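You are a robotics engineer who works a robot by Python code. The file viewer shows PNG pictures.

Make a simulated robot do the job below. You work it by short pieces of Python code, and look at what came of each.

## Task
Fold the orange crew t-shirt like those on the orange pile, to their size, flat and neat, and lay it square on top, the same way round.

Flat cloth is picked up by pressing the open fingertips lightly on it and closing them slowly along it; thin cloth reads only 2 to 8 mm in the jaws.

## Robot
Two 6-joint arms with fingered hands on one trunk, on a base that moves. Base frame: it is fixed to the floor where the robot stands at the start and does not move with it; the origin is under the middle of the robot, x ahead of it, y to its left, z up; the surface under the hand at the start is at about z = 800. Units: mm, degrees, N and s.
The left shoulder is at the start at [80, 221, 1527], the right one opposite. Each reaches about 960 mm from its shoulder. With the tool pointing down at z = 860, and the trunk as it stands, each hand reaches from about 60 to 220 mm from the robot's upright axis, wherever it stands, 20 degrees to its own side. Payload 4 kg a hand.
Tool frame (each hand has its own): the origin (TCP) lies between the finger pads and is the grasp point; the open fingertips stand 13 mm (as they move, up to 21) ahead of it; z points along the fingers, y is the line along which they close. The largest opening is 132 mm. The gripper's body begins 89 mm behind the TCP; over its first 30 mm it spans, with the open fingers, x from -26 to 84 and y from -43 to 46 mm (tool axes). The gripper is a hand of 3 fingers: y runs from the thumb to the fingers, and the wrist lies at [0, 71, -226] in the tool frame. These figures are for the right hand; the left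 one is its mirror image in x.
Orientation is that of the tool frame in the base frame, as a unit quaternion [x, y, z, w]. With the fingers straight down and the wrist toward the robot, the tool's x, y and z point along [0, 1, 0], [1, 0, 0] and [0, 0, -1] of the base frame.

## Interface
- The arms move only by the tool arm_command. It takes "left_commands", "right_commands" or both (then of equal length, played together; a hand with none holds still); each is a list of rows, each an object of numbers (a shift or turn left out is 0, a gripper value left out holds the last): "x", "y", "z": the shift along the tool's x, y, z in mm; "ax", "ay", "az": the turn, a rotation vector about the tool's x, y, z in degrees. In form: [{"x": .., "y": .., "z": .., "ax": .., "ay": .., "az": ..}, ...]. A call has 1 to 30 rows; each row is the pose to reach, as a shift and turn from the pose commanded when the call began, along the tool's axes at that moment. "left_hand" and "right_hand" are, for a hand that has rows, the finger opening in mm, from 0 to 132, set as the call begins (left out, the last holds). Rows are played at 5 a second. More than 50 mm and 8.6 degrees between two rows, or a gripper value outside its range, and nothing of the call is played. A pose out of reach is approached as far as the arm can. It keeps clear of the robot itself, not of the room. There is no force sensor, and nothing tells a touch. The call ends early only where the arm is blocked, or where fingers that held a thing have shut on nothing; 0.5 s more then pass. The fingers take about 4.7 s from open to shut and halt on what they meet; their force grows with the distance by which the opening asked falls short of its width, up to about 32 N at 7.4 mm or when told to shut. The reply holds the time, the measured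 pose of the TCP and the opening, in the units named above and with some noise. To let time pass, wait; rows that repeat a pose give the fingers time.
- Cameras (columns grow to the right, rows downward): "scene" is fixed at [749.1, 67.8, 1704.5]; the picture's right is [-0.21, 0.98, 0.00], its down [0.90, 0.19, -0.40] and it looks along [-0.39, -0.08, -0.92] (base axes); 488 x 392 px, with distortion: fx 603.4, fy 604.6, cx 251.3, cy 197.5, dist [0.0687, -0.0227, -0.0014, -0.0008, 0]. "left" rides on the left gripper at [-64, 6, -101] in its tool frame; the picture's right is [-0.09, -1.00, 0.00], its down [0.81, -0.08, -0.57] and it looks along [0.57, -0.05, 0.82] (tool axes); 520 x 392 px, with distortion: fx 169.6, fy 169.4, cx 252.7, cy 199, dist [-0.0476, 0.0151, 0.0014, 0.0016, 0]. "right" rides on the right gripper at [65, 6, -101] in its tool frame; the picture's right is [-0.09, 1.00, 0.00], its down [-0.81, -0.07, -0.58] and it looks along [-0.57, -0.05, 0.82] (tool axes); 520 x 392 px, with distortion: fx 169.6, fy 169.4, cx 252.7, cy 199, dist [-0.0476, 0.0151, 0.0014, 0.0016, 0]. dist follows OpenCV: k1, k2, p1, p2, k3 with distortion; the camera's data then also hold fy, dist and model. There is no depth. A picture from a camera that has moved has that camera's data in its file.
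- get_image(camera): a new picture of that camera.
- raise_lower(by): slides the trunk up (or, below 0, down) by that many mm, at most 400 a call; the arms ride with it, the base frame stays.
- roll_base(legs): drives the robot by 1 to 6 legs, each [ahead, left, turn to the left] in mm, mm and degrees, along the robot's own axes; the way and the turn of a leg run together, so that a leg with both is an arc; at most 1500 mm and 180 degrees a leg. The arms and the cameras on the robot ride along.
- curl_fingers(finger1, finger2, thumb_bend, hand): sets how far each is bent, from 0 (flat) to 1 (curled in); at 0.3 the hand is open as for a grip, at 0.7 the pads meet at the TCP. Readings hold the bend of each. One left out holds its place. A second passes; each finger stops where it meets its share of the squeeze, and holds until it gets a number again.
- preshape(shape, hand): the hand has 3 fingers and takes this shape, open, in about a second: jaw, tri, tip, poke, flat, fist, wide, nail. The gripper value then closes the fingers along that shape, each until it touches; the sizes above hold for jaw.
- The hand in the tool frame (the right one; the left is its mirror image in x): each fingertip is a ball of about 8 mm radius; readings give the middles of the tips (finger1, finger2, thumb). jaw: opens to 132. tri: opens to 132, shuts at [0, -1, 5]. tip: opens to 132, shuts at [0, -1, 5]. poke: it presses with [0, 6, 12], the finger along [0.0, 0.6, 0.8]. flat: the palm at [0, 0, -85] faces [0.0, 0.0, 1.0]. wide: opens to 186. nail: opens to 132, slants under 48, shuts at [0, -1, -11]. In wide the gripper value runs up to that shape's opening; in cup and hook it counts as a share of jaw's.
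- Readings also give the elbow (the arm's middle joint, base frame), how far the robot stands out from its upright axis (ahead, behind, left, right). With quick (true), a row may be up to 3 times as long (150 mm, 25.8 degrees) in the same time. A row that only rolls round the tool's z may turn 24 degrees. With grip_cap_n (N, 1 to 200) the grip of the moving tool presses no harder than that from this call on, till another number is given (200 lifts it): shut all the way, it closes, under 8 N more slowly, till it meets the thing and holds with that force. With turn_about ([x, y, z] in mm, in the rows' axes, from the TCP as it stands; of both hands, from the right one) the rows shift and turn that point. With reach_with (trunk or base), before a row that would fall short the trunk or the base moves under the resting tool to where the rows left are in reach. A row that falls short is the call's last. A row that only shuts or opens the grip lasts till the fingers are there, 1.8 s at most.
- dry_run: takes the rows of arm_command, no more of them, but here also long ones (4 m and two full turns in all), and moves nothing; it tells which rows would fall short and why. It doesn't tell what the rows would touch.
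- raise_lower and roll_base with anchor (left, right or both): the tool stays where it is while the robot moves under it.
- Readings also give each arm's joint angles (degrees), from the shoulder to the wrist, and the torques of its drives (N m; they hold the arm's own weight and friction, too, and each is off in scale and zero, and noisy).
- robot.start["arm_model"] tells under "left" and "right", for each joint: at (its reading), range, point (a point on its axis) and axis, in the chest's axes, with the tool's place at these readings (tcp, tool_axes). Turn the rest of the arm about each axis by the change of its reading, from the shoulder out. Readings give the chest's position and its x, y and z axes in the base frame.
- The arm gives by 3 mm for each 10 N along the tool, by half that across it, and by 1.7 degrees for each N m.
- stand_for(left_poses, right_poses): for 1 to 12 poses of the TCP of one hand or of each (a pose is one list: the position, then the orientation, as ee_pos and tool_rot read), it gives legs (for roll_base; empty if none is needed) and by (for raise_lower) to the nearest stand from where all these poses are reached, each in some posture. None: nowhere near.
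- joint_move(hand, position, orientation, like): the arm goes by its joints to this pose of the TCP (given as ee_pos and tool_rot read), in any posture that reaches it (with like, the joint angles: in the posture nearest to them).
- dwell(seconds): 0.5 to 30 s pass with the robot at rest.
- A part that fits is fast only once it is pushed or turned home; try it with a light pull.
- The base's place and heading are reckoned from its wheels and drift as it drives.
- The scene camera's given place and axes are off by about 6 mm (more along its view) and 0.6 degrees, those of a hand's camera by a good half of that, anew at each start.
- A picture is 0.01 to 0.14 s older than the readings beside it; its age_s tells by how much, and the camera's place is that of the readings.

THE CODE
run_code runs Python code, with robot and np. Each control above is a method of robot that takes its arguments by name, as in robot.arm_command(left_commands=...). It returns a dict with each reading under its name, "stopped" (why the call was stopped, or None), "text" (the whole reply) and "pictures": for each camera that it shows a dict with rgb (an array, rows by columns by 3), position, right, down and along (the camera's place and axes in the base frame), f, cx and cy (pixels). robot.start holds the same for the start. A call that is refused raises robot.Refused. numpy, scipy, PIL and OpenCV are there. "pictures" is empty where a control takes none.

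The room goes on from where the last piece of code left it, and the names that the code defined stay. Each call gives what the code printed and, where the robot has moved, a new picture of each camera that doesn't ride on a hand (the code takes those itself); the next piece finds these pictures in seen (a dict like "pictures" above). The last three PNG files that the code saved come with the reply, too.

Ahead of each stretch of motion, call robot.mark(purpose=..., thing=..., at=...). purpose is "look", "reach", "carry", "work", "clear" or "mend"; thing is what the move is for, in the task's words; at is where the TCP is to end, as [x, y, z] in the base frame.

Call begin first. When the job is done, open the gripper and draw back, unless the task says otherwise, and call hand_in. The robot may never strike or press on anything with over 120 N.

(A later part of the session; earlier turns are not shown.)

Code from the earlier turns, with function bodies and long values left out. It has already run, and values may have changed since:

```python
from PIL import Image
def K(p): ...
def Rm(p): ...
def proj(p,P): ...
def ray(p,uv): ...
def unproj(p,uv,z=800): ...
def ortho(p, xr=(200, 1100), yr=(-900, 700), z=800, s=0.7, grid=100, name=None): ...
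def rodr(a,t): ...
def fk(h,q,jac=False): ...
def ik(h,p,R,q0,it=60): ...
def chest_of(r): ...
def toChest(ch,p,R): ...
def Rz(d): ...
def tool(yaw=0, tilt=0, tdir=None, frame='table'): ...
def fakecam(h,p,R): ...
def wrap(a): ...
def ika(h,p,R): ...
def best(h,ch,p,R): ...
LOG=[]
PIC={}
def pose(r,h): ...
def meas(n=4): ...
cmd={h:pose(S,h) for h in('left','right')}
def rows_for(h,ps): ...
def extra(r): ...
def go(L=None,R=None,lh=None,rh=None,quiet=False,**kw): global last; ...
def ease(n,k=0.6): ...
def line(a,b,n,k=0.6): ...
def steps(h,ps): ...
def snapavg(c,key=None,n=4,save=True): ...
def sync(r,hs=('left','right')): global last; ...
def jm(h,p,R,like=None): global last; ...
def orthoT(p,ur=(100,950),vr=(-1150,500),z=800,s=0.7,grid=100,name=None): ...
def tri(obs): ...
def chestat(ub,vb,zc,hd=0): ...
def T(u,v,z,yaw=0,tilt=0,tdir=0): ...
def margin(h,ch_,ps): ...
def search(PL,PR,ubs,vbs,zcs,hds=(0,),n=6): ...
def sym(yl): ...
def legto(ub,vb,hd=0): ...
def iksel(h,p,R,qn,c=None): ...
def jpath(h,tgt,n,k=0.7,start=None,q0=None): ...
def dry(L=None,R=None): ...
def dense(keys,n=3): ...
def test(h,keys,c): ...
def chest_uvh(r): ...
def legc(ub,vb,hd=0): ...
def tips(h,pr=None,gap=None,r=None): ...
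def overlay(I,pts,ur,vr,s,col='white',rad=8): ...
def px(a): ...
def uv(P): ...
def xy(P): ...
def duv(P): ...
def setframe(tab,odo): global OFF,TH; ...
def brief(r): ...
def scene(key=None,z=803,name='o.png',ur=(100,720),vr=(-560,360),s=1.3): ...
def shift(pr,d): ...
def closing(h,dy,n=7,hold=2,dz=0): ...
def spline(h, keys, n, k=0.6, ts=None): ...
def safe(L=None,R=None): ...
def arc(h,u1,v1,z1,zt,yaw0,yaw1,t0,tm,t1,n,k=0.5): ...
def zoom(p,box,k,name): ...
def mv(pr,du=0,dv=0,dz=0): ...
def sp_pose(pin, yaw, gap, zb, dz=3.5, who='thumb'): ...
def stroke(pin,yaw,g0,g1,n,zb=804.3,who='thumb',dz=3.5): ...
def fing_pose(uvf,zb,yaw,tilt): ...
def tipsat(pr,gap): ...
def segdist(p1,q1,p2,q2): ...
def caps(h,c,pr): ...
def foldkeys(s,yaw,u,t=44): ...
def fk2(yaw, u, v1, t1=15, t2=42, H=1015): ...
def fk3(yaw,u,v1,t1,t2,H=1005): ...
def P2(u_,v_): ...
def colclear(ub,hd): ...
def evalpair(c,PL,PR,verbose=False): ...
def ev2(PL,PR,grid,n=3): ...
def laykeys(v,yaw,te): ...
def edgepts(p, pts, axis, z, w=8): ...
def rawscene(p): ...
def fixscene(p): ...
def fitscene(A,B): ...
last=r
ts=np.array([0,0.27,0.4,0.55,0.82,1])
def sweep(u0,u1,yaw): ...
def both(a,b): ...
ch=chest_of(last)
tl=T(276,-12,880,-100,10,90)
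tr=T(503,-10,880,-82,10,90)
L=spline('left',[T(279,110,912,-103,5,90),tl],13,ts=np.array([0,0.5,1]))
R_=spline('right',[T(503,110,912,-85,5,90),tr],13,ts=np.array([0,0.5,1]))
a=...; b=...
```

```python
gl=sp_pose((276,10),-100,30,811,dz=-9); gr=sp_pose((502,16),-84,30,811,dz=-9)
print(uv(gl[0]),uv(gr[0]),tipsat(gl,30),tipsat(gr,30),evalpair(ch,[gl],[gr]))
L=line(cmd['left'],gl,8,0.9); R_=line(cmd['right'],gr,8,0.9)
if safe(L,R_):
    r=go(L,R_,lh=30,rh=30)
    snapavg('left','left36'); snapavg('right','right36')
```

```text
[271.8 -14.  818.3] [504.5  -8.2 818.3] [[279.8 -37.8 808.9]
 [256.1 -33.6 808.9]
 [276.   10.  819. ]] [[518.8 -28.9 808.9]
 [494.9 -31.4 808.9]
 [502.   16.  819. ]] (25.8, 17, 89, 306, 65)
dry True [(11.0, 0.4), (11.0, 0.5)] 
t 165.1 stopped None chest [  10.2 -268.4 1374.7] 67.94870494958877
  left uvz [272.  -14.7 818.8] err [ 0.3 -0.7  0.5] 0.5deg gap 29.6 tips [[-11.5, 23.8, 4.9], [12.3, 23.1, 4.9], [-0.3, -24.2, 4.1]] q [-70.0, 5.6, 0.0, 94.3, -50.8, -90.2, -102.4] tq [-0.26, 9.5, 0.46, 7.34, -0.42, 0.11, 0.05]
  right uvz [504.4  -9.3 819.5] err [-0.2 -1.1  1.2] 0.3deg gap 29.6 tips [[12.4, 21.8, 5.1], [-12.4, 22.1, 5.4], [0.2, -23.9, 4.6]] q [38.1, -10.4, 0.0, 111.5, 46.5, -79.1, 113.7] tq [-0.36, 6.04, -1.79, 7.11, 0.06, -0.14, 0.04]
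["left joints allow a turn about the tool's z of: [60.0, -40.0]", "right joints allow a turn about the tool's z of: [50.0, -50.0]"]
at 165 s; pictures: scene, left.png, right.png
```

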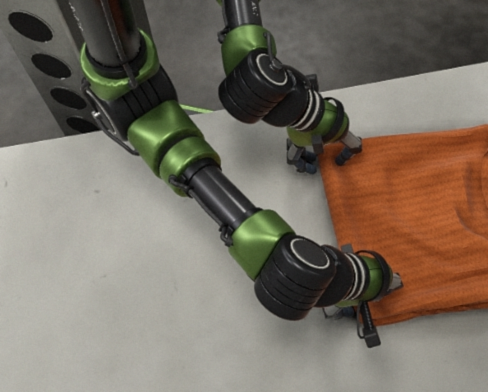

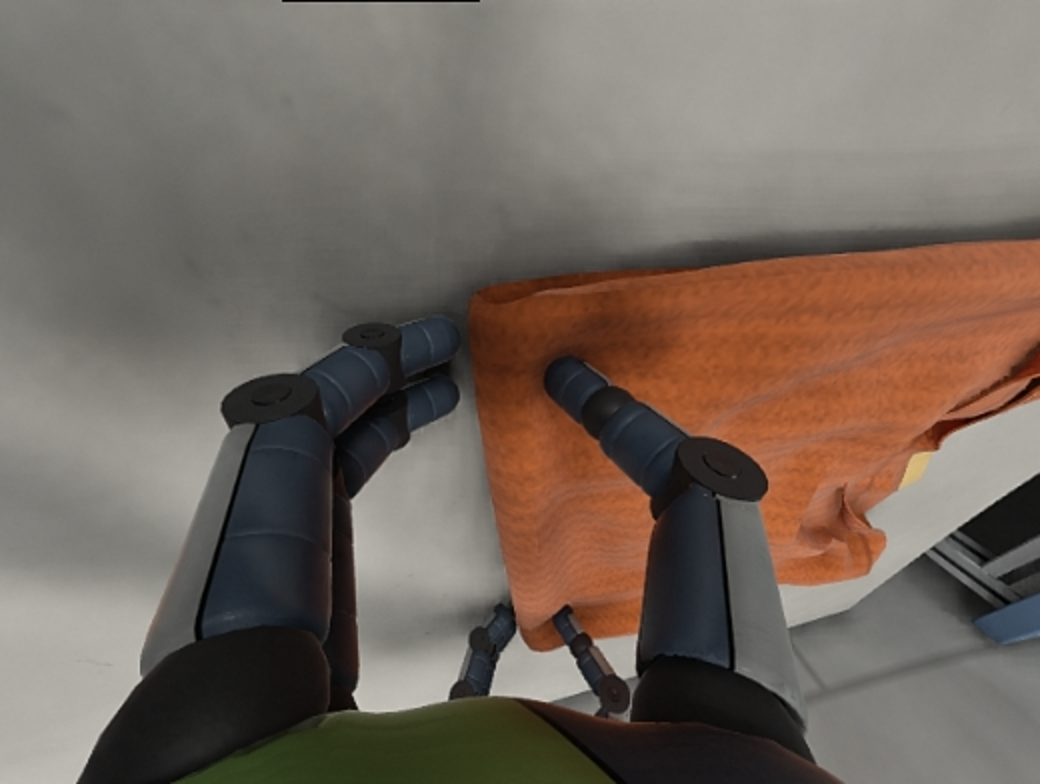

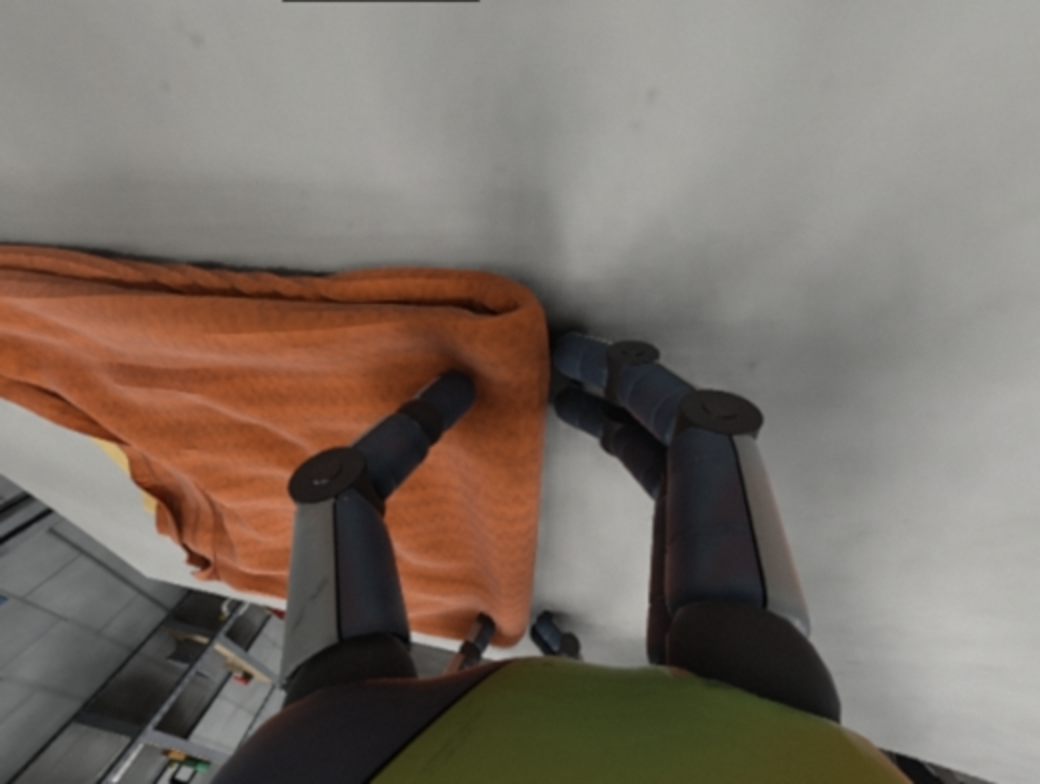

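```python
pl=snapavg('left','preL'); pr_=snapavg('right','preR'); ps_=snapavg('scene','preS')
```

```text
at 165 s; pictures: left.png, right.png, scene.png
```

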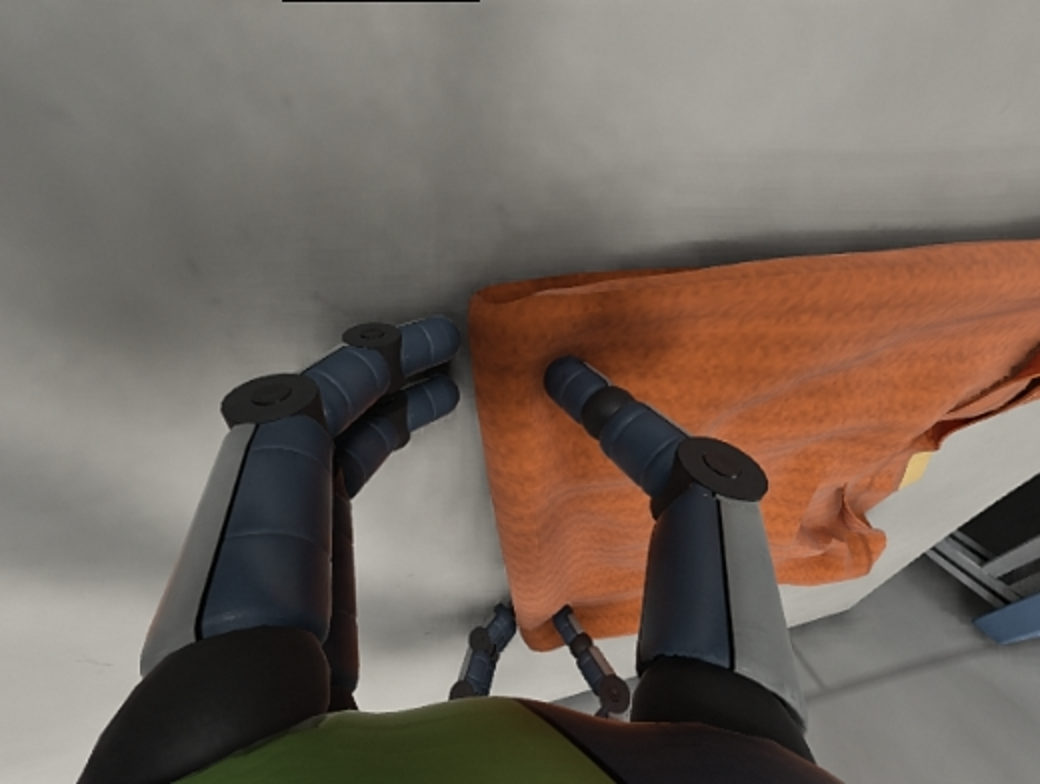

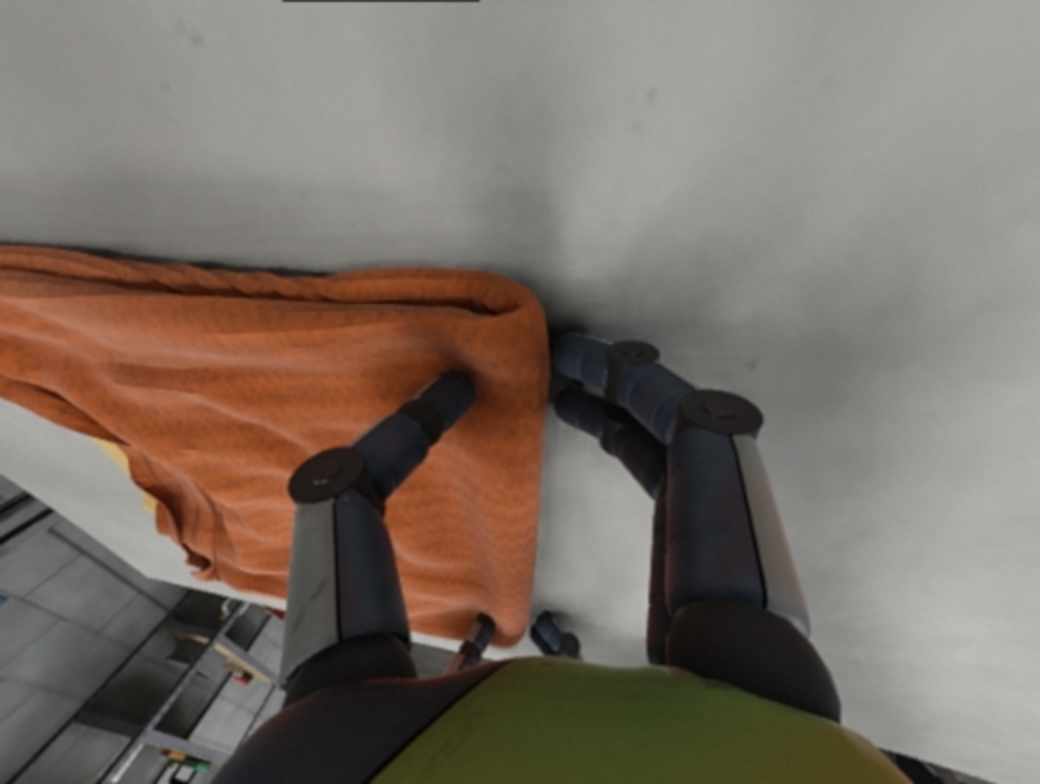

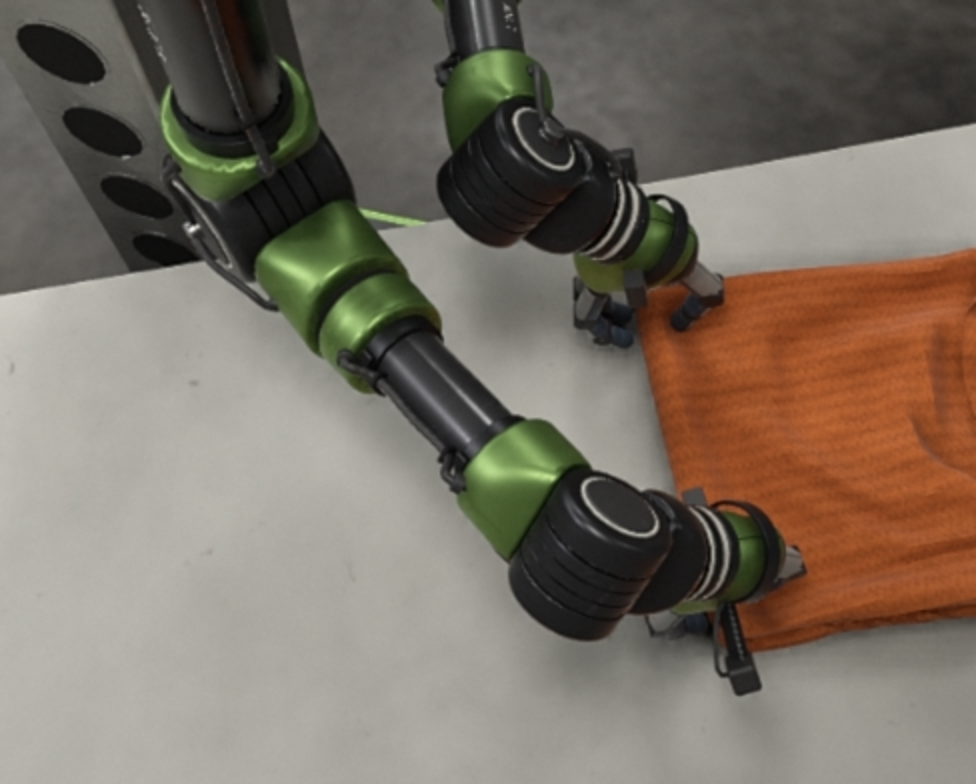

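```python
robot.mark(purpose='reach',thing='orange t-shirt, fold end of the folded packet',at=list(map(float,shift(cmd['left'],[0,-10,0])[0])))
r=go(closing('left',-10,5,2),closing('right',-10,5,2),lh=0,rh=0,grip_cap_n=20)
pl=snapavg('left','clL'); pr_=snapavg('right','clR')
```

```text
t 167.3 stopped None chest [  10.2 -268.5 1374.7] 67.94870494958877
  left uvz [273.6  -4.8 820.9] err [ 0.1 -0.5  0.7] 0.5deg gap 3.0 tips [[-12.1, 3.6, 4.8], [12.5, 3.4, 5.4], [0.5, -15.9, 3.6]] q [-68.7, 5.8, 0.0, 94.4, -50.5, -89.3, -103.4] tq [-0.45, 9.87, 0.29, 6.79, -0.43, 0.09, 0.06]
  right uvz [502.8   0.7 820.8] err [-0.7 -0.9  0.6] 0.2deg gap 0.0 tips [[12.5, 6.4, 6.4], [-11.7, 6.7, 5.9], [-0.2, -13.8, 5.1]] q [36.4, -9.7, 0.0, 111.1, 45.9, -78.1, 115.1] tq [0.12, 5.85, -1.94, 7.09, 0.02, -0.1, 0.01]
["left joints allow a turn about the tool's z of: [60.0, -40.0]", "right joints allow a turn about the tool's z of: [40.0, -60.0]"]
at 168 s; pictures: scene, left.png, right.png
```

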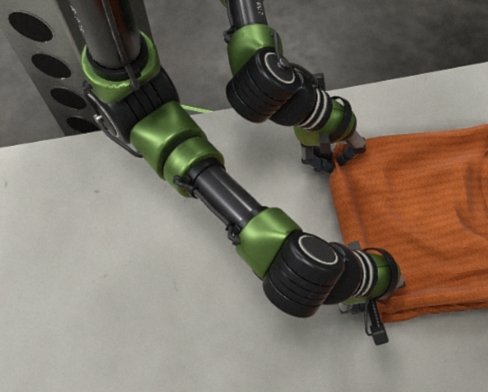

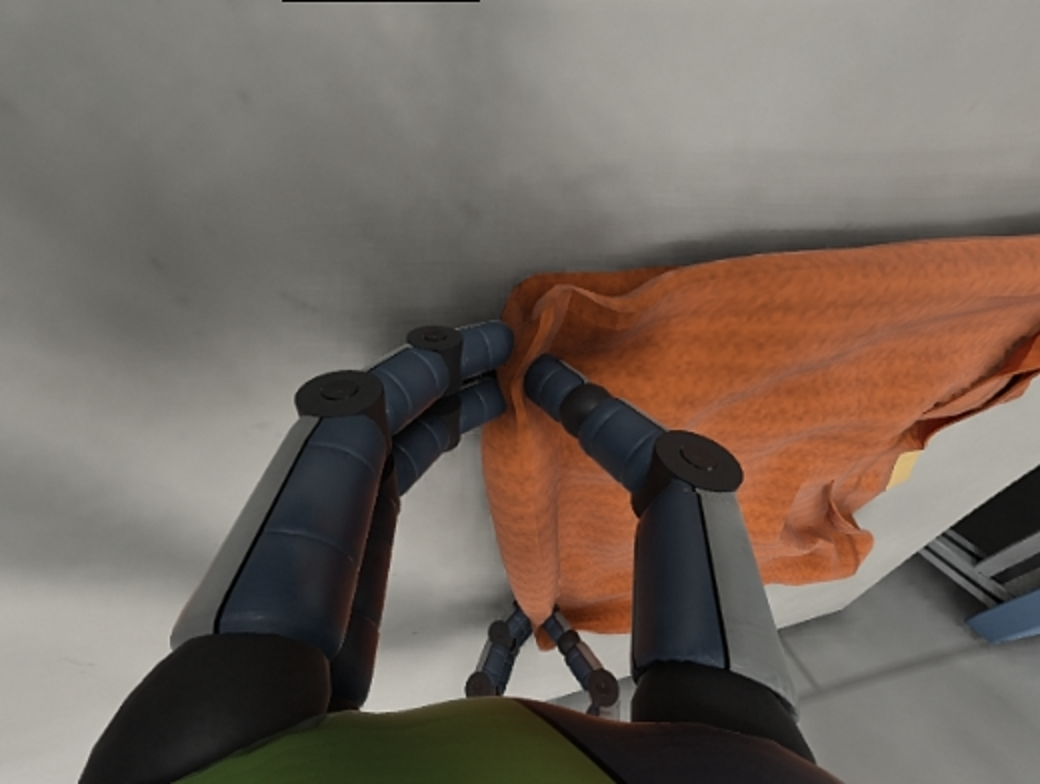

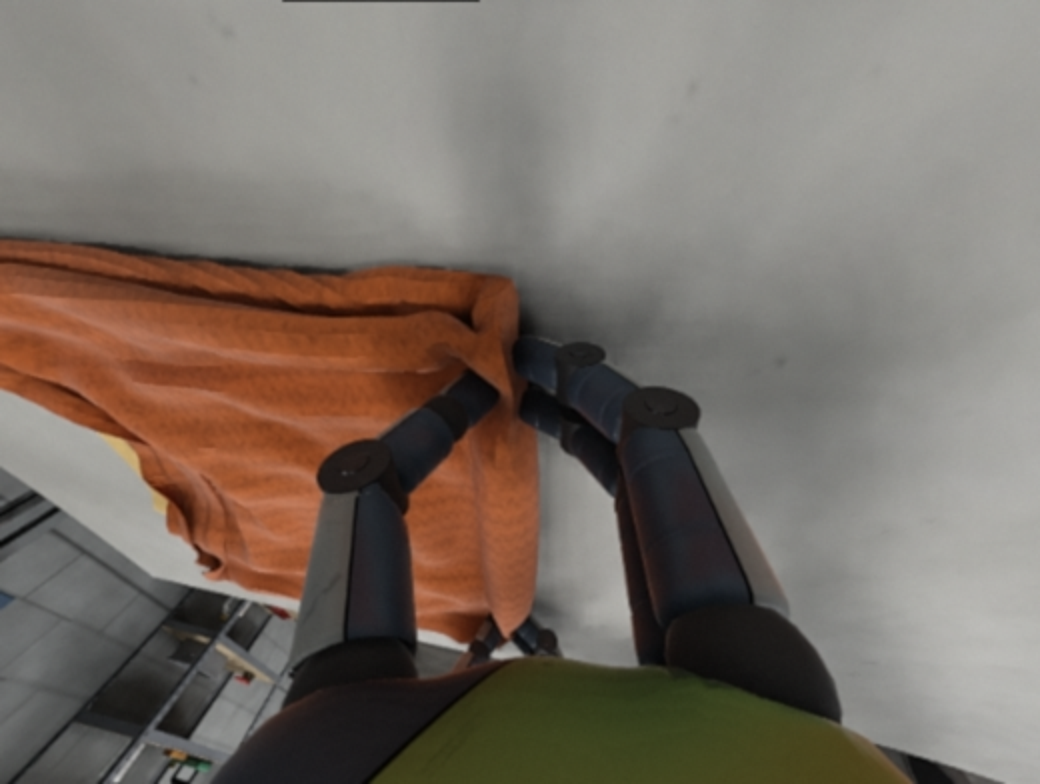

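```python
ch=chest_of(last)
print(uv(cmd['left'][0]),uv(cmd['right'][0]))
for zt in (1005,):
  for dv in (0,20,40,60):
    for tl in (0,10,20):
        PL=[T(276,dv,zt,-104,tl,90)]; PR=[T(503,dv+5,zt,-82,tl,90)]
        print(zt,dv,tl,evalpair(ch,PL,PR))
```

```text
[273.5  -4.3 820.2] [503.5   1.6 820.2]
1005 0 0 (5.0, 69, 156, 310, 146)
1005 0 10 (9.0, 40, 140, 310, 141)
1005 0 20 (12.8, 14, 126, 310, 138)
1005 20 0 (6.4, 84, 163, 310, 149)
1005 20 10 (10.6, 56, 146, 310, 142)
1005 20 20 (14.7, 31, 132, 310, 138)
1005 40 0 (7.8, 94, 170, 310, 152)
1005 40 10 (12.2, 72, 153, 310, 144)
1005 40 20 (16.6, 47, 137, 310, 139)
1005 60 0 (9.2, 96, 178, 310, 156)
1005 60 10 (13.8, 87, 159, 310, 147)
1005 60 20 (18.5, 63, 143, 310, 141)
at 168 s; pictures: none, as the robot has not moved
```

```python
tl_=T(275,45,1005,-103,10,90); tr_=T(504,50,1005,-83,10,90)
L=spline('left',[tl_],9); R=spline('right',[tr_],9)
print(evalpair(ch,L,R))
if safe(L,R):
    robot.mark(purpose='carry',thing='folded orange t-shirt',at=list(map(float,tl_[0])))
    r=go(L,R)
    pl=snapavg('left','upL'); pr_=snapavg('right','upR')
```

```text
(12.1, 26, 98, 307, 79)
dry True [(27.5, 0.5), (27.5, 0.3)] 
t 169.9 stopped None chest [  11.  -267.5 1374.7] 67.94870494958877
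  left uvz [ 274.7   44.2 1005.2] err [-0.3 -0.8  0.2] 0.1deg gap 3.0 tips [[-12.1, 3.6, 4.8], [12.5, 3.4, 5.4], [-0.2, -14.6, 3.8]] q [-61.5, 15.9, 0.0, 114.2, -48.8, -103.9, -134.0] tq [-0.04, 13.58, 0.53, 6.5, -0.61, 0.38, 0.05]
  right uvz [ 503.4   48.7 1004.9] err [-0.6 -1.3 -0.1] 0.5deg gap 0.0 tips [[12.3, 6.9, 6.8], [-11.7, 6.7, 5.9], [-0.2, -13.8, 5.1]] q [29.0, 5.1, 0.0, 129.0, 40.6, -98.2, 141.1] tq [0.03, 10.58, -1.92, 6.82, -0.02, 0.03, 0.09]
["left joints allow a turn about the tool's z of: [40.0, -20.0]", "right joints allow a turn about the tool's z of: [30.0, -30.0]"]
at 170 s; pictures: scene, left.png, right.png
```

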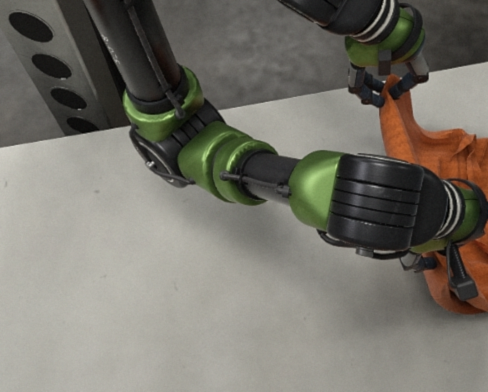

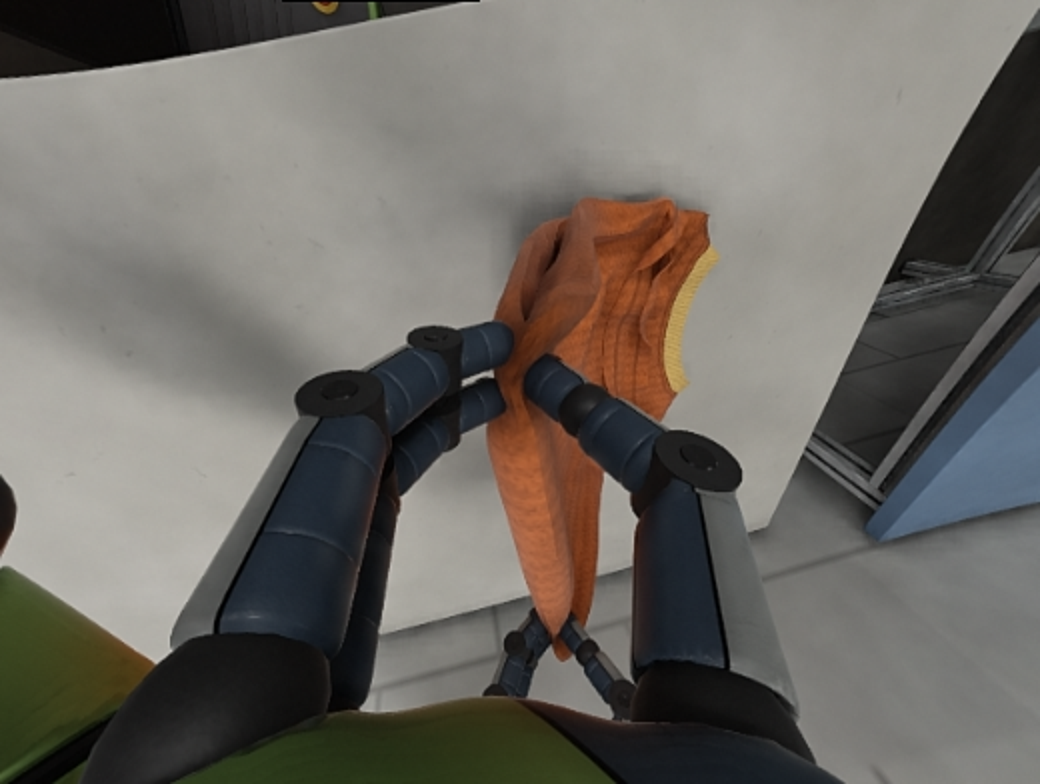

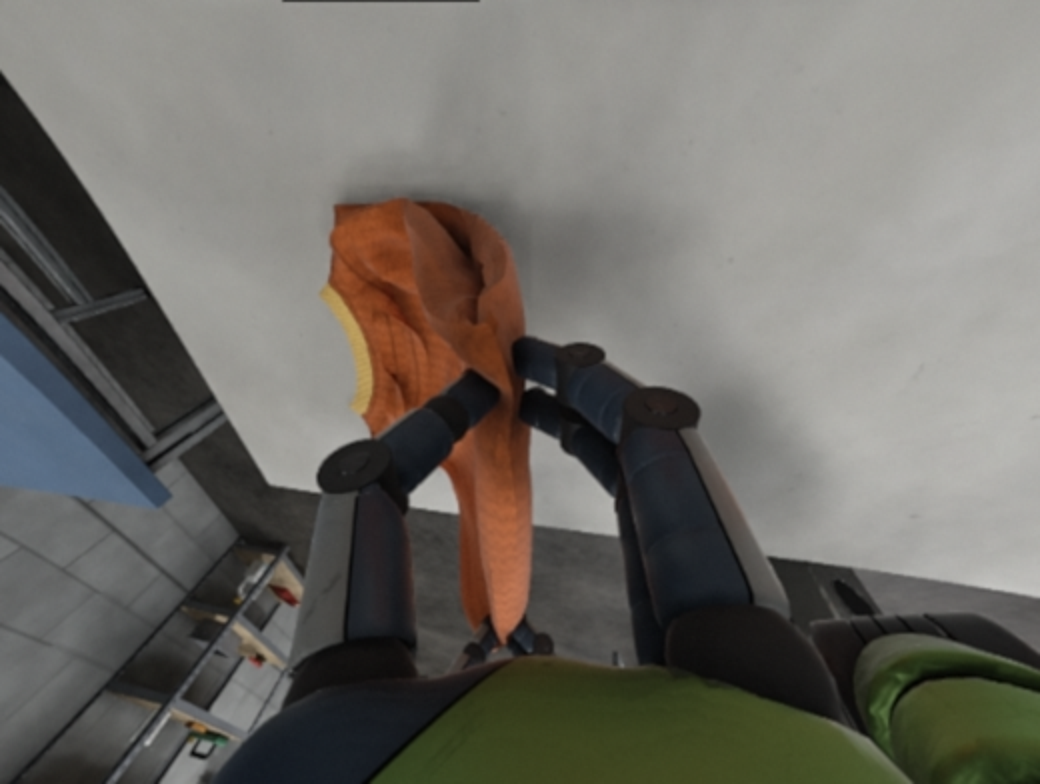

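```python
robot.mark(purpose='carry',thing='folded orange t-shirt',at=list(map(float,cmd['left'][0]+[0,0,210])))
r=robot.raise_lower(by=210); sync(r); ch=chest_of(last); brief(r); extra(r)
pl=snapavg('left','hangL'); pr_=snapavg('right','hangR')
```

```text
t 173.4 stopped None chest [  11.  -267.6 1584.7] 67.94870494958877
  left uvz [ 274.7   44.  1213.9] err [0. 0. 0.] 0.0deg gap 3.0 tips [[-12.1, 3.6, 4.8], [12.5, 3.4, 5.4], [-0.2, -14.6, 3.8]] q [-61.6, 15.8, 0.0, 114.1, -48.8, -103.8, -133.9] tq [0.13, 13.46, 0.23, 7.12, -0.47, 0.4, -0.03]
  right uvz [ 503.6   48.7 1213.7] err [0. 0. 0.] 0.0deg gap 0.0 tips [[12.3, 6.9, 6.8], [-11.7, 6.7, 5.9], [-0.2, -13.8, 5.1]] q [28.8, 5.0, 0.0, 129.0, 40.2, -98.0, 140.9] tq [-0.06, 10.64, -1.72, 7.02, -0.11, 0.14, 0.01]
at 174 s; pictures: scene, left.png, right.png
```

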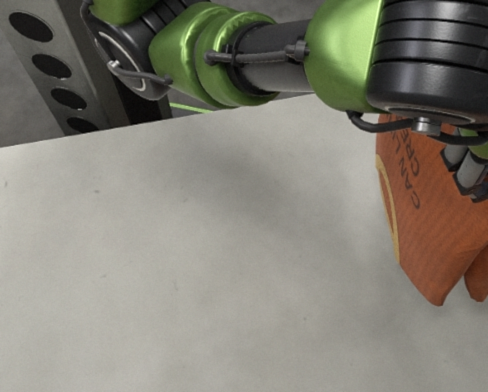

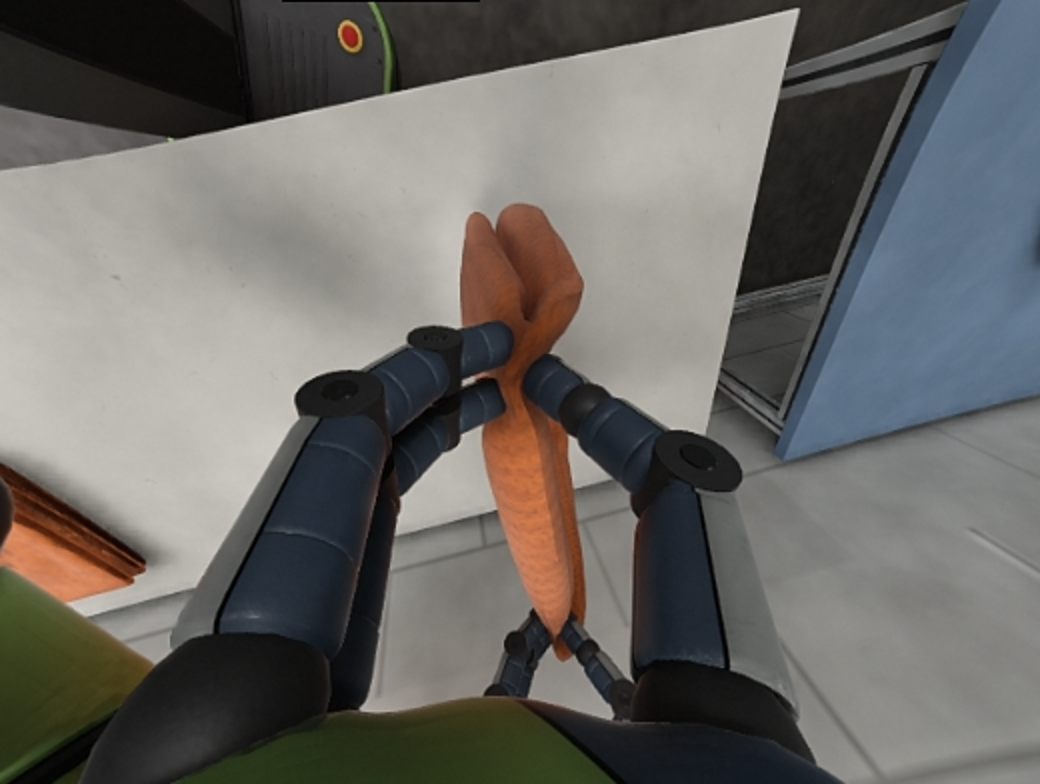

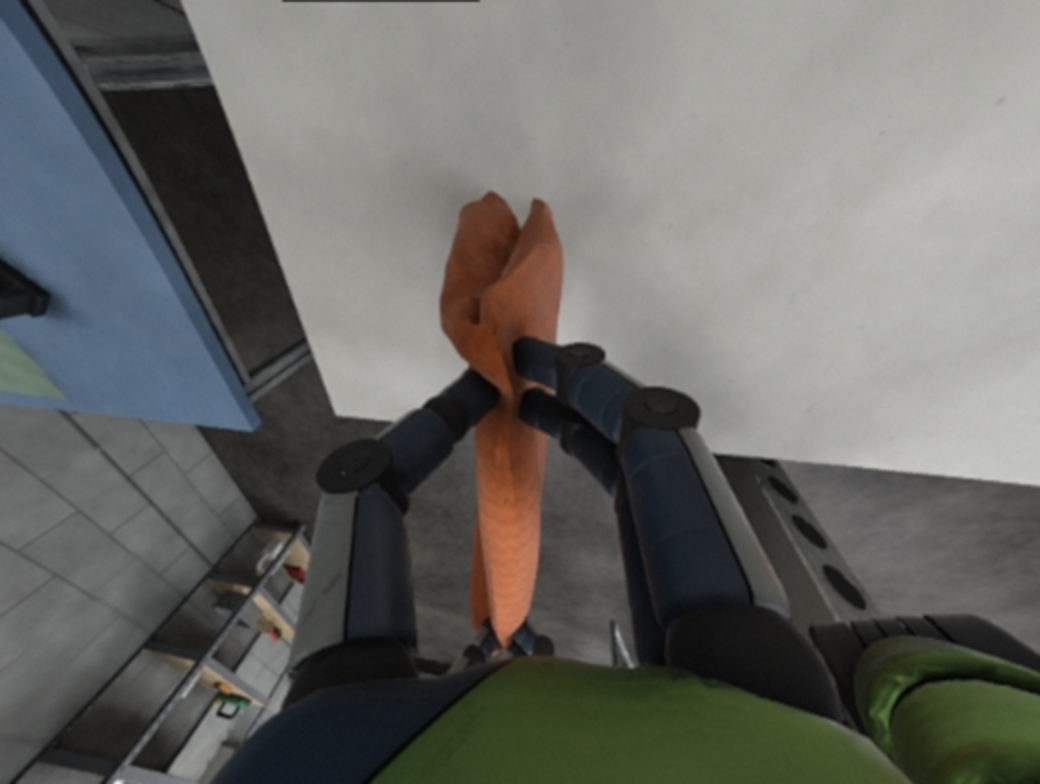

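```python
a=orthoT(PIC['hangL'],ur=(-100,1100),vr=(-1200,700),z=800,s=0.55,name='a.png')
b=orthoT(PIC['hangR'],ur=(-100,1100),vr=(-1200,700),z=800,s=0.55,name='b.png')
p=PIC['hangS']=snapavg('scene',save=False); Image.fromarray(p['rgb'][60:340,330:]).resize((158*4,280*4),Image.BICUBIC).save('c.png')
```

```text
at 174 s; pictures: a.png, b.png, c.png
```

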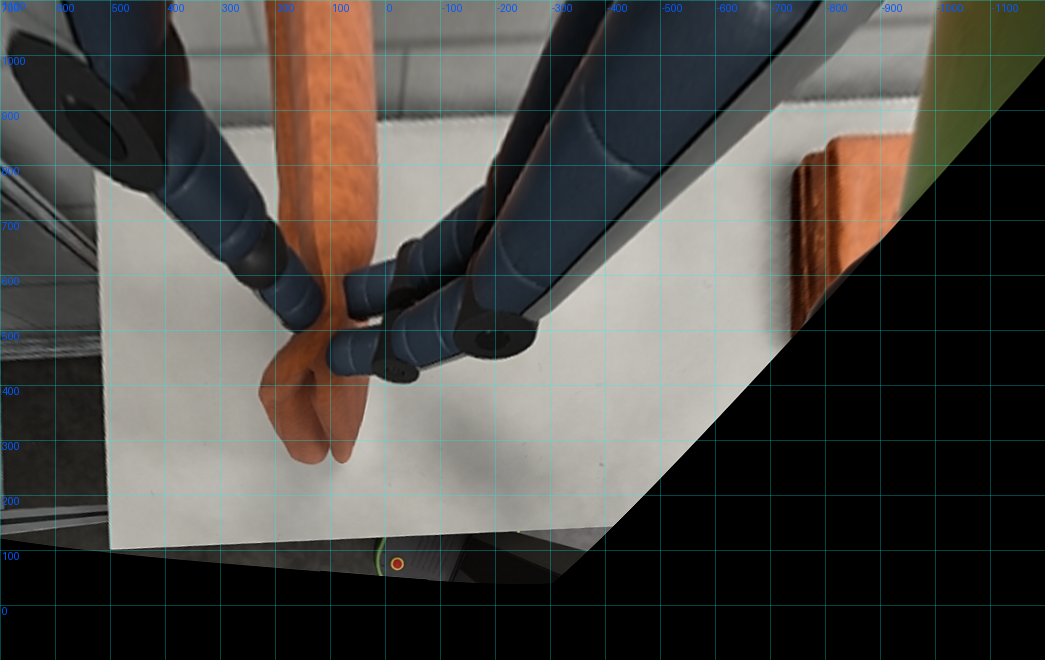

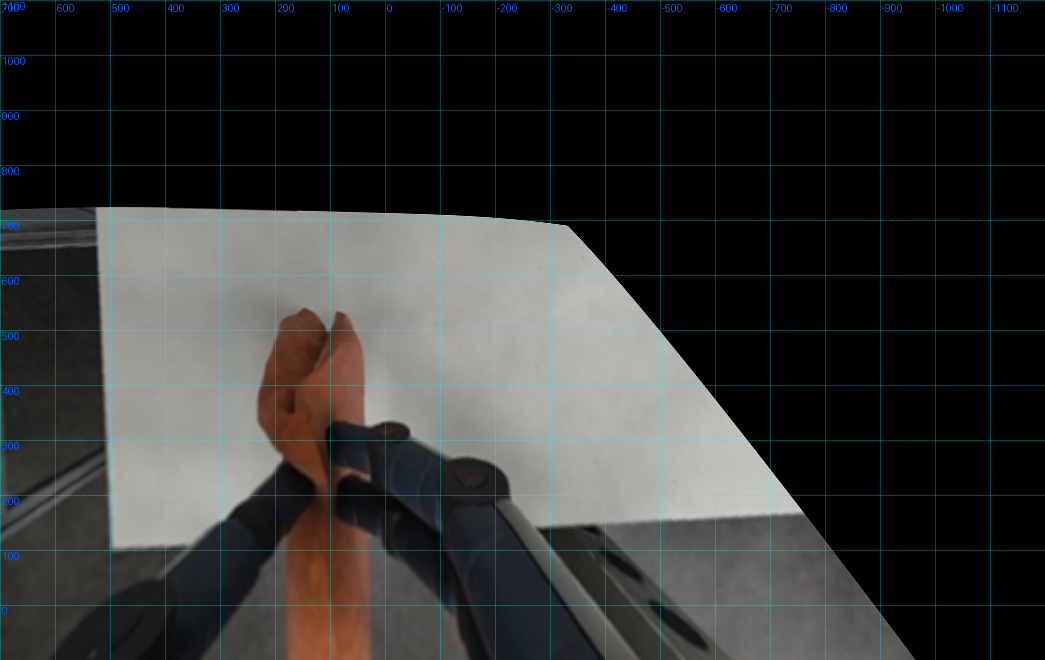

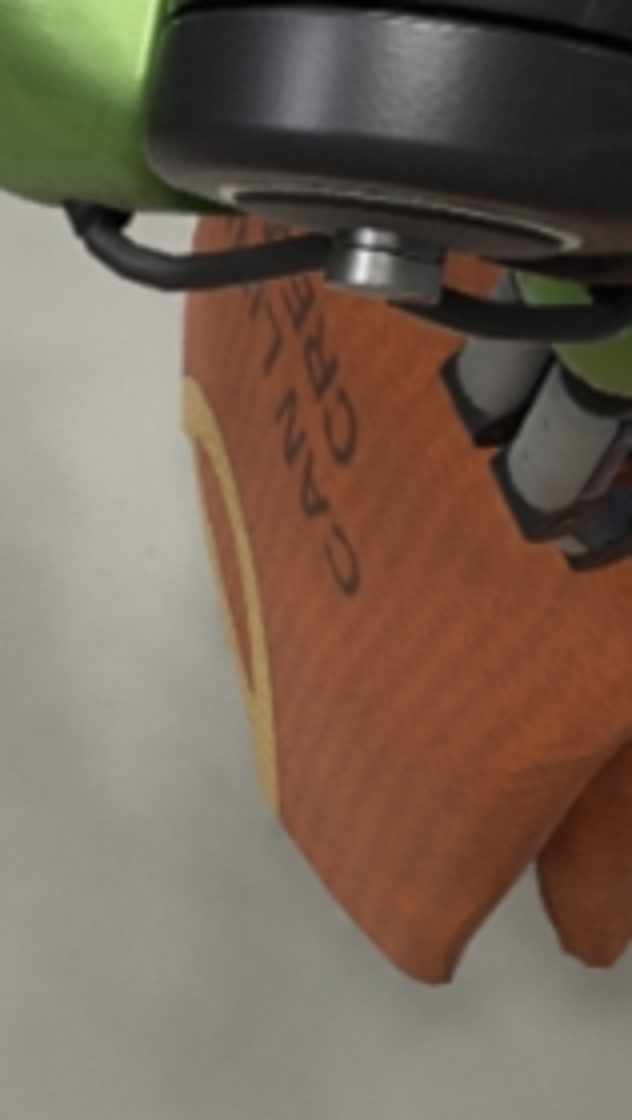

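```python
pS,pL,pR=PIC['hangS'],PIC['hangL'],PIC['hangR']
e1=uv(edgepts(pL,[(100,156),(200,134),(300,110),(500,69),(600,48),(700,27),(780,12)],0,800)); print(e1)
e2=uv(edgepts(pR,[(345,417),(375,419),(760,460),(850,468),(950,477),(1020,484)],0,800)); print(e2)
for e in(e1,e2): print(np.polyfit(e[:,1],e[:,0],1))
e3=uv(edgepts(pL,[(795,30),(780,110),(760,200),(735,310),(718,390)],1,800)); print(e3)
Image.fromarray(pL['rgb'][85:200,205:315]).resize((110*7,115*7),Image.BICUBIC).save('a.png')
Image.fromarray(pR['rgb'][85:200,205:315]).resize((110*7,115*7),Image.BICUBIC).save('b.png')
```

```text
[[ 139.  -317.   800. ]
 [ 133.5 -209.7  800. ]
 [ 128.4  -97.5  800. ]
 [ 118.1  133.4  800. ]
 [ 112.5  253.4  800. ]
 [ 106.9  376.8  800. ]
 [ 102.3  476.2  800. ]]
[[ 102.6  474.3  800. ]
 [ 106.5  401.4  800. ]
 [ 146.3 -356.1  800. ]
 [ 154.5 -503.5  800. ]
 [ 161.5 -651.2  800. ]
 [ 166.1 -739.6  800. ]]
[ -0.  124.1]
[ -0.1 127.5]
[[119.6 501.7 800. ]
 [194.2 505.4 800. ]
 [302.7 509.7 800. ]
 [482.3 516.3 800. ]
 [662.7 524.3 800. ]]
at 174 s; pictures: a.png, b.png
```

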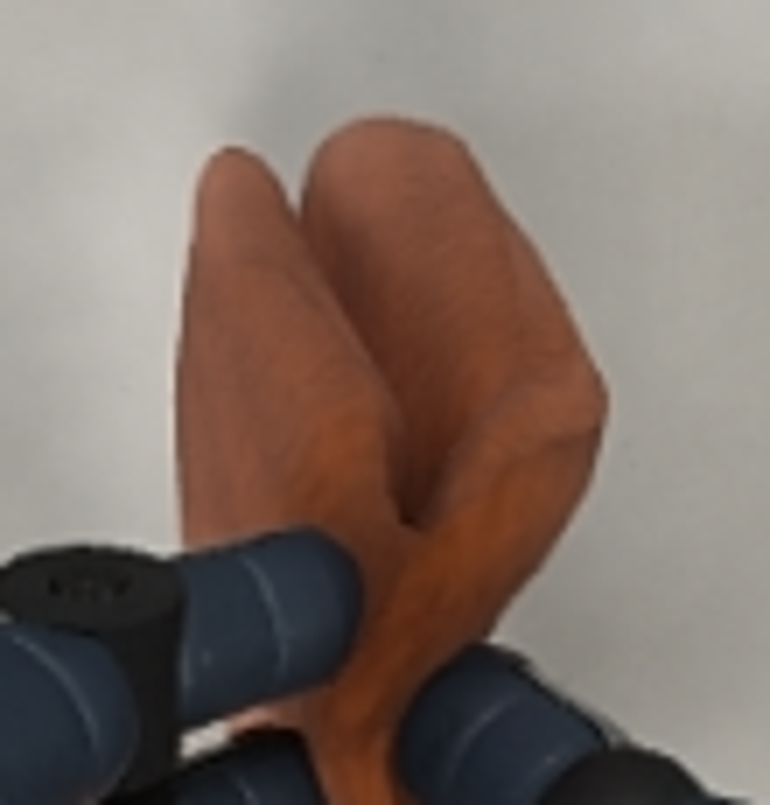

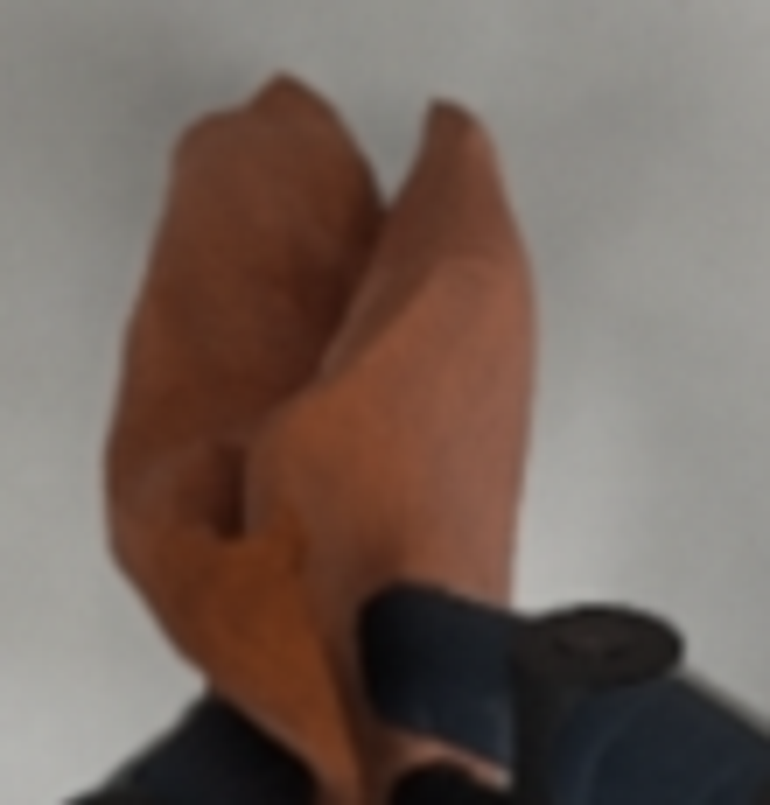

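```python
print('shoulder far',tri([(pS,(441.3,305)),(pR,(205+435/7-.5,85+100/7-.5))]))
print('hem far',tri([(pS,(481,301)),(pR,(205+282/7-.5,85+72/7-.5))]))
# collar tips on the plane of the front
for nm,q in(('tip far',(398.7,263.7)),('tip near',(376,166)),('shoulder far',(441.3,305))):
    d=ray(pS,[q])[0]; o=uv(pS['position']); dd=duv(d)
    for vv in (60,70,80):
        t=(vv-o[1])/dd[1]; print(nm,vv,o+t*dd)
print(uv(pL['position']),uv(pR['position']))
```

```text
shoulder far (array([548.2,  99.6, 756.7]), [np.float64(18.2), np.float64(18.2)])
hem far (array([553. , 170.8, 732.7]), [np.float64(17.3), np.float64(17.3)])
tip far 60 [488.1  60.  763.6]
tip far 70 [480.1  70.  731.9]
tip far 80 [472.   80.  700.1]
tip near 60 [332.7  60.  812.6]
tip near 70 [319.4  70.  782.5]
tip near 80 [306.1  80.  752.4]
shoulder far 60 [586.9  60.  884.9]
shoulder far 70 [582.2  70.  857.2]
shoulder far 80 [577.5  80.  829.5]
[ 211.1   35.8 1315.5] [ 567.7   33.6 1313.4]
at 174 s; pictures: none, as the robot has not moved
```

```python
p0=PIC['preS']
es=uv(edgepts(p0,[(20,291),(100,277),(420,223),(660,182),(800,158),(950,132)],0,800)); print(es)
cs=np.polyfit(es[:,1],es[:,0],1); print(cs)
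r0=[x for x in LOG if abs(x['time']-165.1)<0.05][-1]
p_,R_=pose(r0,'left'); tips=[uv(p_+R_@np.array(t)) for t in r0['left_fingertips']]; print(tips)
print([uv(unproj(p0,px([q]),t[2]))[0] for q,t in zip([(622,313),(620,338),(680,321)],tips)])
zoom(p0,(270,120,380,190),8,'a.png')
```

```text
[[ 159.4 -527.7  800. ]
 [ 160.1 -461.9  800. ]
 [ 160.8 -186.8  800. ]
 [ 179.4   24.6  800. ]
 [ 167.6  156.4  800. ]
 [ 169.1  295.   800. ]]
[  0.  167.9]
[array([256.9, -34.8, 809.3]), array([280.5, -38.1, 809.4]), array([275.9,   9.5, 819.6])]
[array([290.5, -39.5, 809.3]), array([312.7, -47. , 809.4]), array([312.9,   2.9, 819.6])]
at 174 s; pictures: a.png
```

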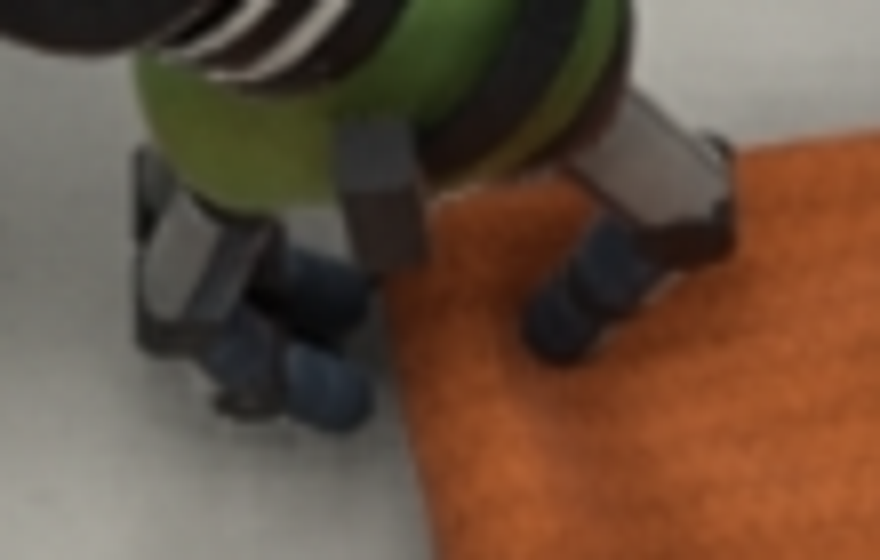

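```python
def scorr(p,ang=3.45,a=(305.4,-27.9),b=(271.1,-21.1)):
    M=Rz(ang); A=xy([*a,0]); B=xy([*b,0]); q=dict(p)
    q['position']=M@(np.array(p['position'])-A)+B
    for k in('right','down','along'): q[k]=M@np.array(p[k])
    return q
pS2=scorr(pS)
print('shoulder far',tri([(pS2,(441.3,305)),(pR,(205+435/7-.5,85+100/7-.5))]))
print('hem far',tri([(pS2,(481,301)),(pR,(205+282/7-.5,85+72/7-.5))]))
for nm,q in(('tip far',(398.7,263.7)),('tip near',(376,166)),('shoulder far',(441.3,305))):
    d=ray(pS2,[q])[0]; o=uv(pS2['position']); dd=duv(d)
    for vv in (40,50,60,70):
        t=(vv-o[1])/dd[1]; print(nm,vv,o+t*dd)
for nm,p,q in(('near shoulder',pL,(205+232/7-.5,85+148/7-.5)),('near hem',pL,(205+390/7-.5,85+117/7-.5)),('far sh',pR,(205+435/7-.5,85+100/7-.5)),('far hem',pR,(205+282/7-.5,85+72/7-.5))):
    print(nm,[uv(unproj(p,[q],z))[0] for z in(860,880,900)])
```

```text
shoulder far (array([543.6,  80.7, 887.6]), [np.float64(4.2), np.float64(4.2)])
hem far (array([550.3, 126. , 907.8]), [np.float64(4.2), np.float64(4.2)])
tip far 40 [482.3  40.  889.4]
tip far 50 [473.2  50.  856. ]
tip far 60 [464.2  60.  822.6]
tip far 70 [455.1  70.  789.1]
tip near 40 [335.7  40.  905.3]
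tip near 50 [320.6  50.  872.5]
tip near 60 [305.5  60.  839.8]
tip near 70 [290.5  70.  807. ]
shoulder far 40 [ 570.5   40.  1009.2]
shoulder far 50 [565.1  50.  980.6]
shoulder far 60 [559.6  60.  952.1]
shoulder far 70 [554.2  70.  923.6]
near shoulder [array([253.3,  74.8, 860. ]), array([251.4,  73.1, 880. ]), array([249.6,  71.4, 900. ])]
near hem [array([252. , 130.5, 860. ]), array([250.2, 126.3, 880. ]), array([248.4, 122.2, 900. ])]
far sh [array([538. ,  81.7, 860. ]), array([539.4,  79.6, 880. ]), array([540.7,  77.5, 900. ])]
far hem [array([544.4, 134.2, 860. ]), array([545.5, 129.7, 880. ]), array([546.5, 125.3, 900. ])]
at 174 s; pictures: none, as the robot has not moved
```

```python
print(list(PIC.keys()))
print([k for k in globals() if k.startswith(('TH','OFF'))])
zoom(pL,(0,215,90,320),8,'a.png')
for k,nm in(('pile1','b.png'),('right2','c.png')):
    p=PIC[k]; print(k,uv(p['position']))
    Image.fromarray(p['rgb']).resize((1040,784),Image.BICUBIC).save(nm)
```

```text
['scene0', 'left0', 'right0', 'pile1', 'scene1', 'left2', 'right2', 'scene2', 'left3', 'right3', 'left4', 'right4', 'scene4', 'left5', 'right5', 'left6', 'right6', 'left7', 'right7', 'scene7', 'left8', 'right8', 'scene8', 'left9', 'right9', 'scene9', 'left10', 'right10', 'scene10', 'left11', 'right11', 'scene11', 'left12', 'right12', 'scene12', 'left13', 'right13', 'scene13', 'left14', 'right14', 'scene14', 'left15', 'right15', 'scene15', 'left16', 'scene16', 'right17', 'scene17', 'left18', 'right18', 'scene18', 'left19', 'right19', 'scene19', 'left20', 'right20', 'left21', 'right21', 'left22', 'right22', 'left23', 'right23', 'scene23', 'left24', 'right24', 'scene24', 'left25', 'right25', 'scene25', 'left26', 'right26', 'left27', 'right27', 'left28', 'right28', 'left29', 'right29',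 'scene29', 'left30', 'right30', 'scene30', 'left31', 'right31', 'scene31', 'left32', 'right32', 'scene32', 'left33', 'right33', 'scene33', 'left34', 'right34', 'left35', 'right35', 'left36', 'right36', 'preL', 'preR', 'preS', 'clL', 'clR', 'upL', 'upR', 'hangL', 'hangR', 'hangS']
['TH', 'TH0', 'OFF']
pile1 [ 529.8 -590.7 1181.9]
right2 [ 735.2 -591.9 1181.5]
at 174 s; pictures: a.png, b.png, c.png
```

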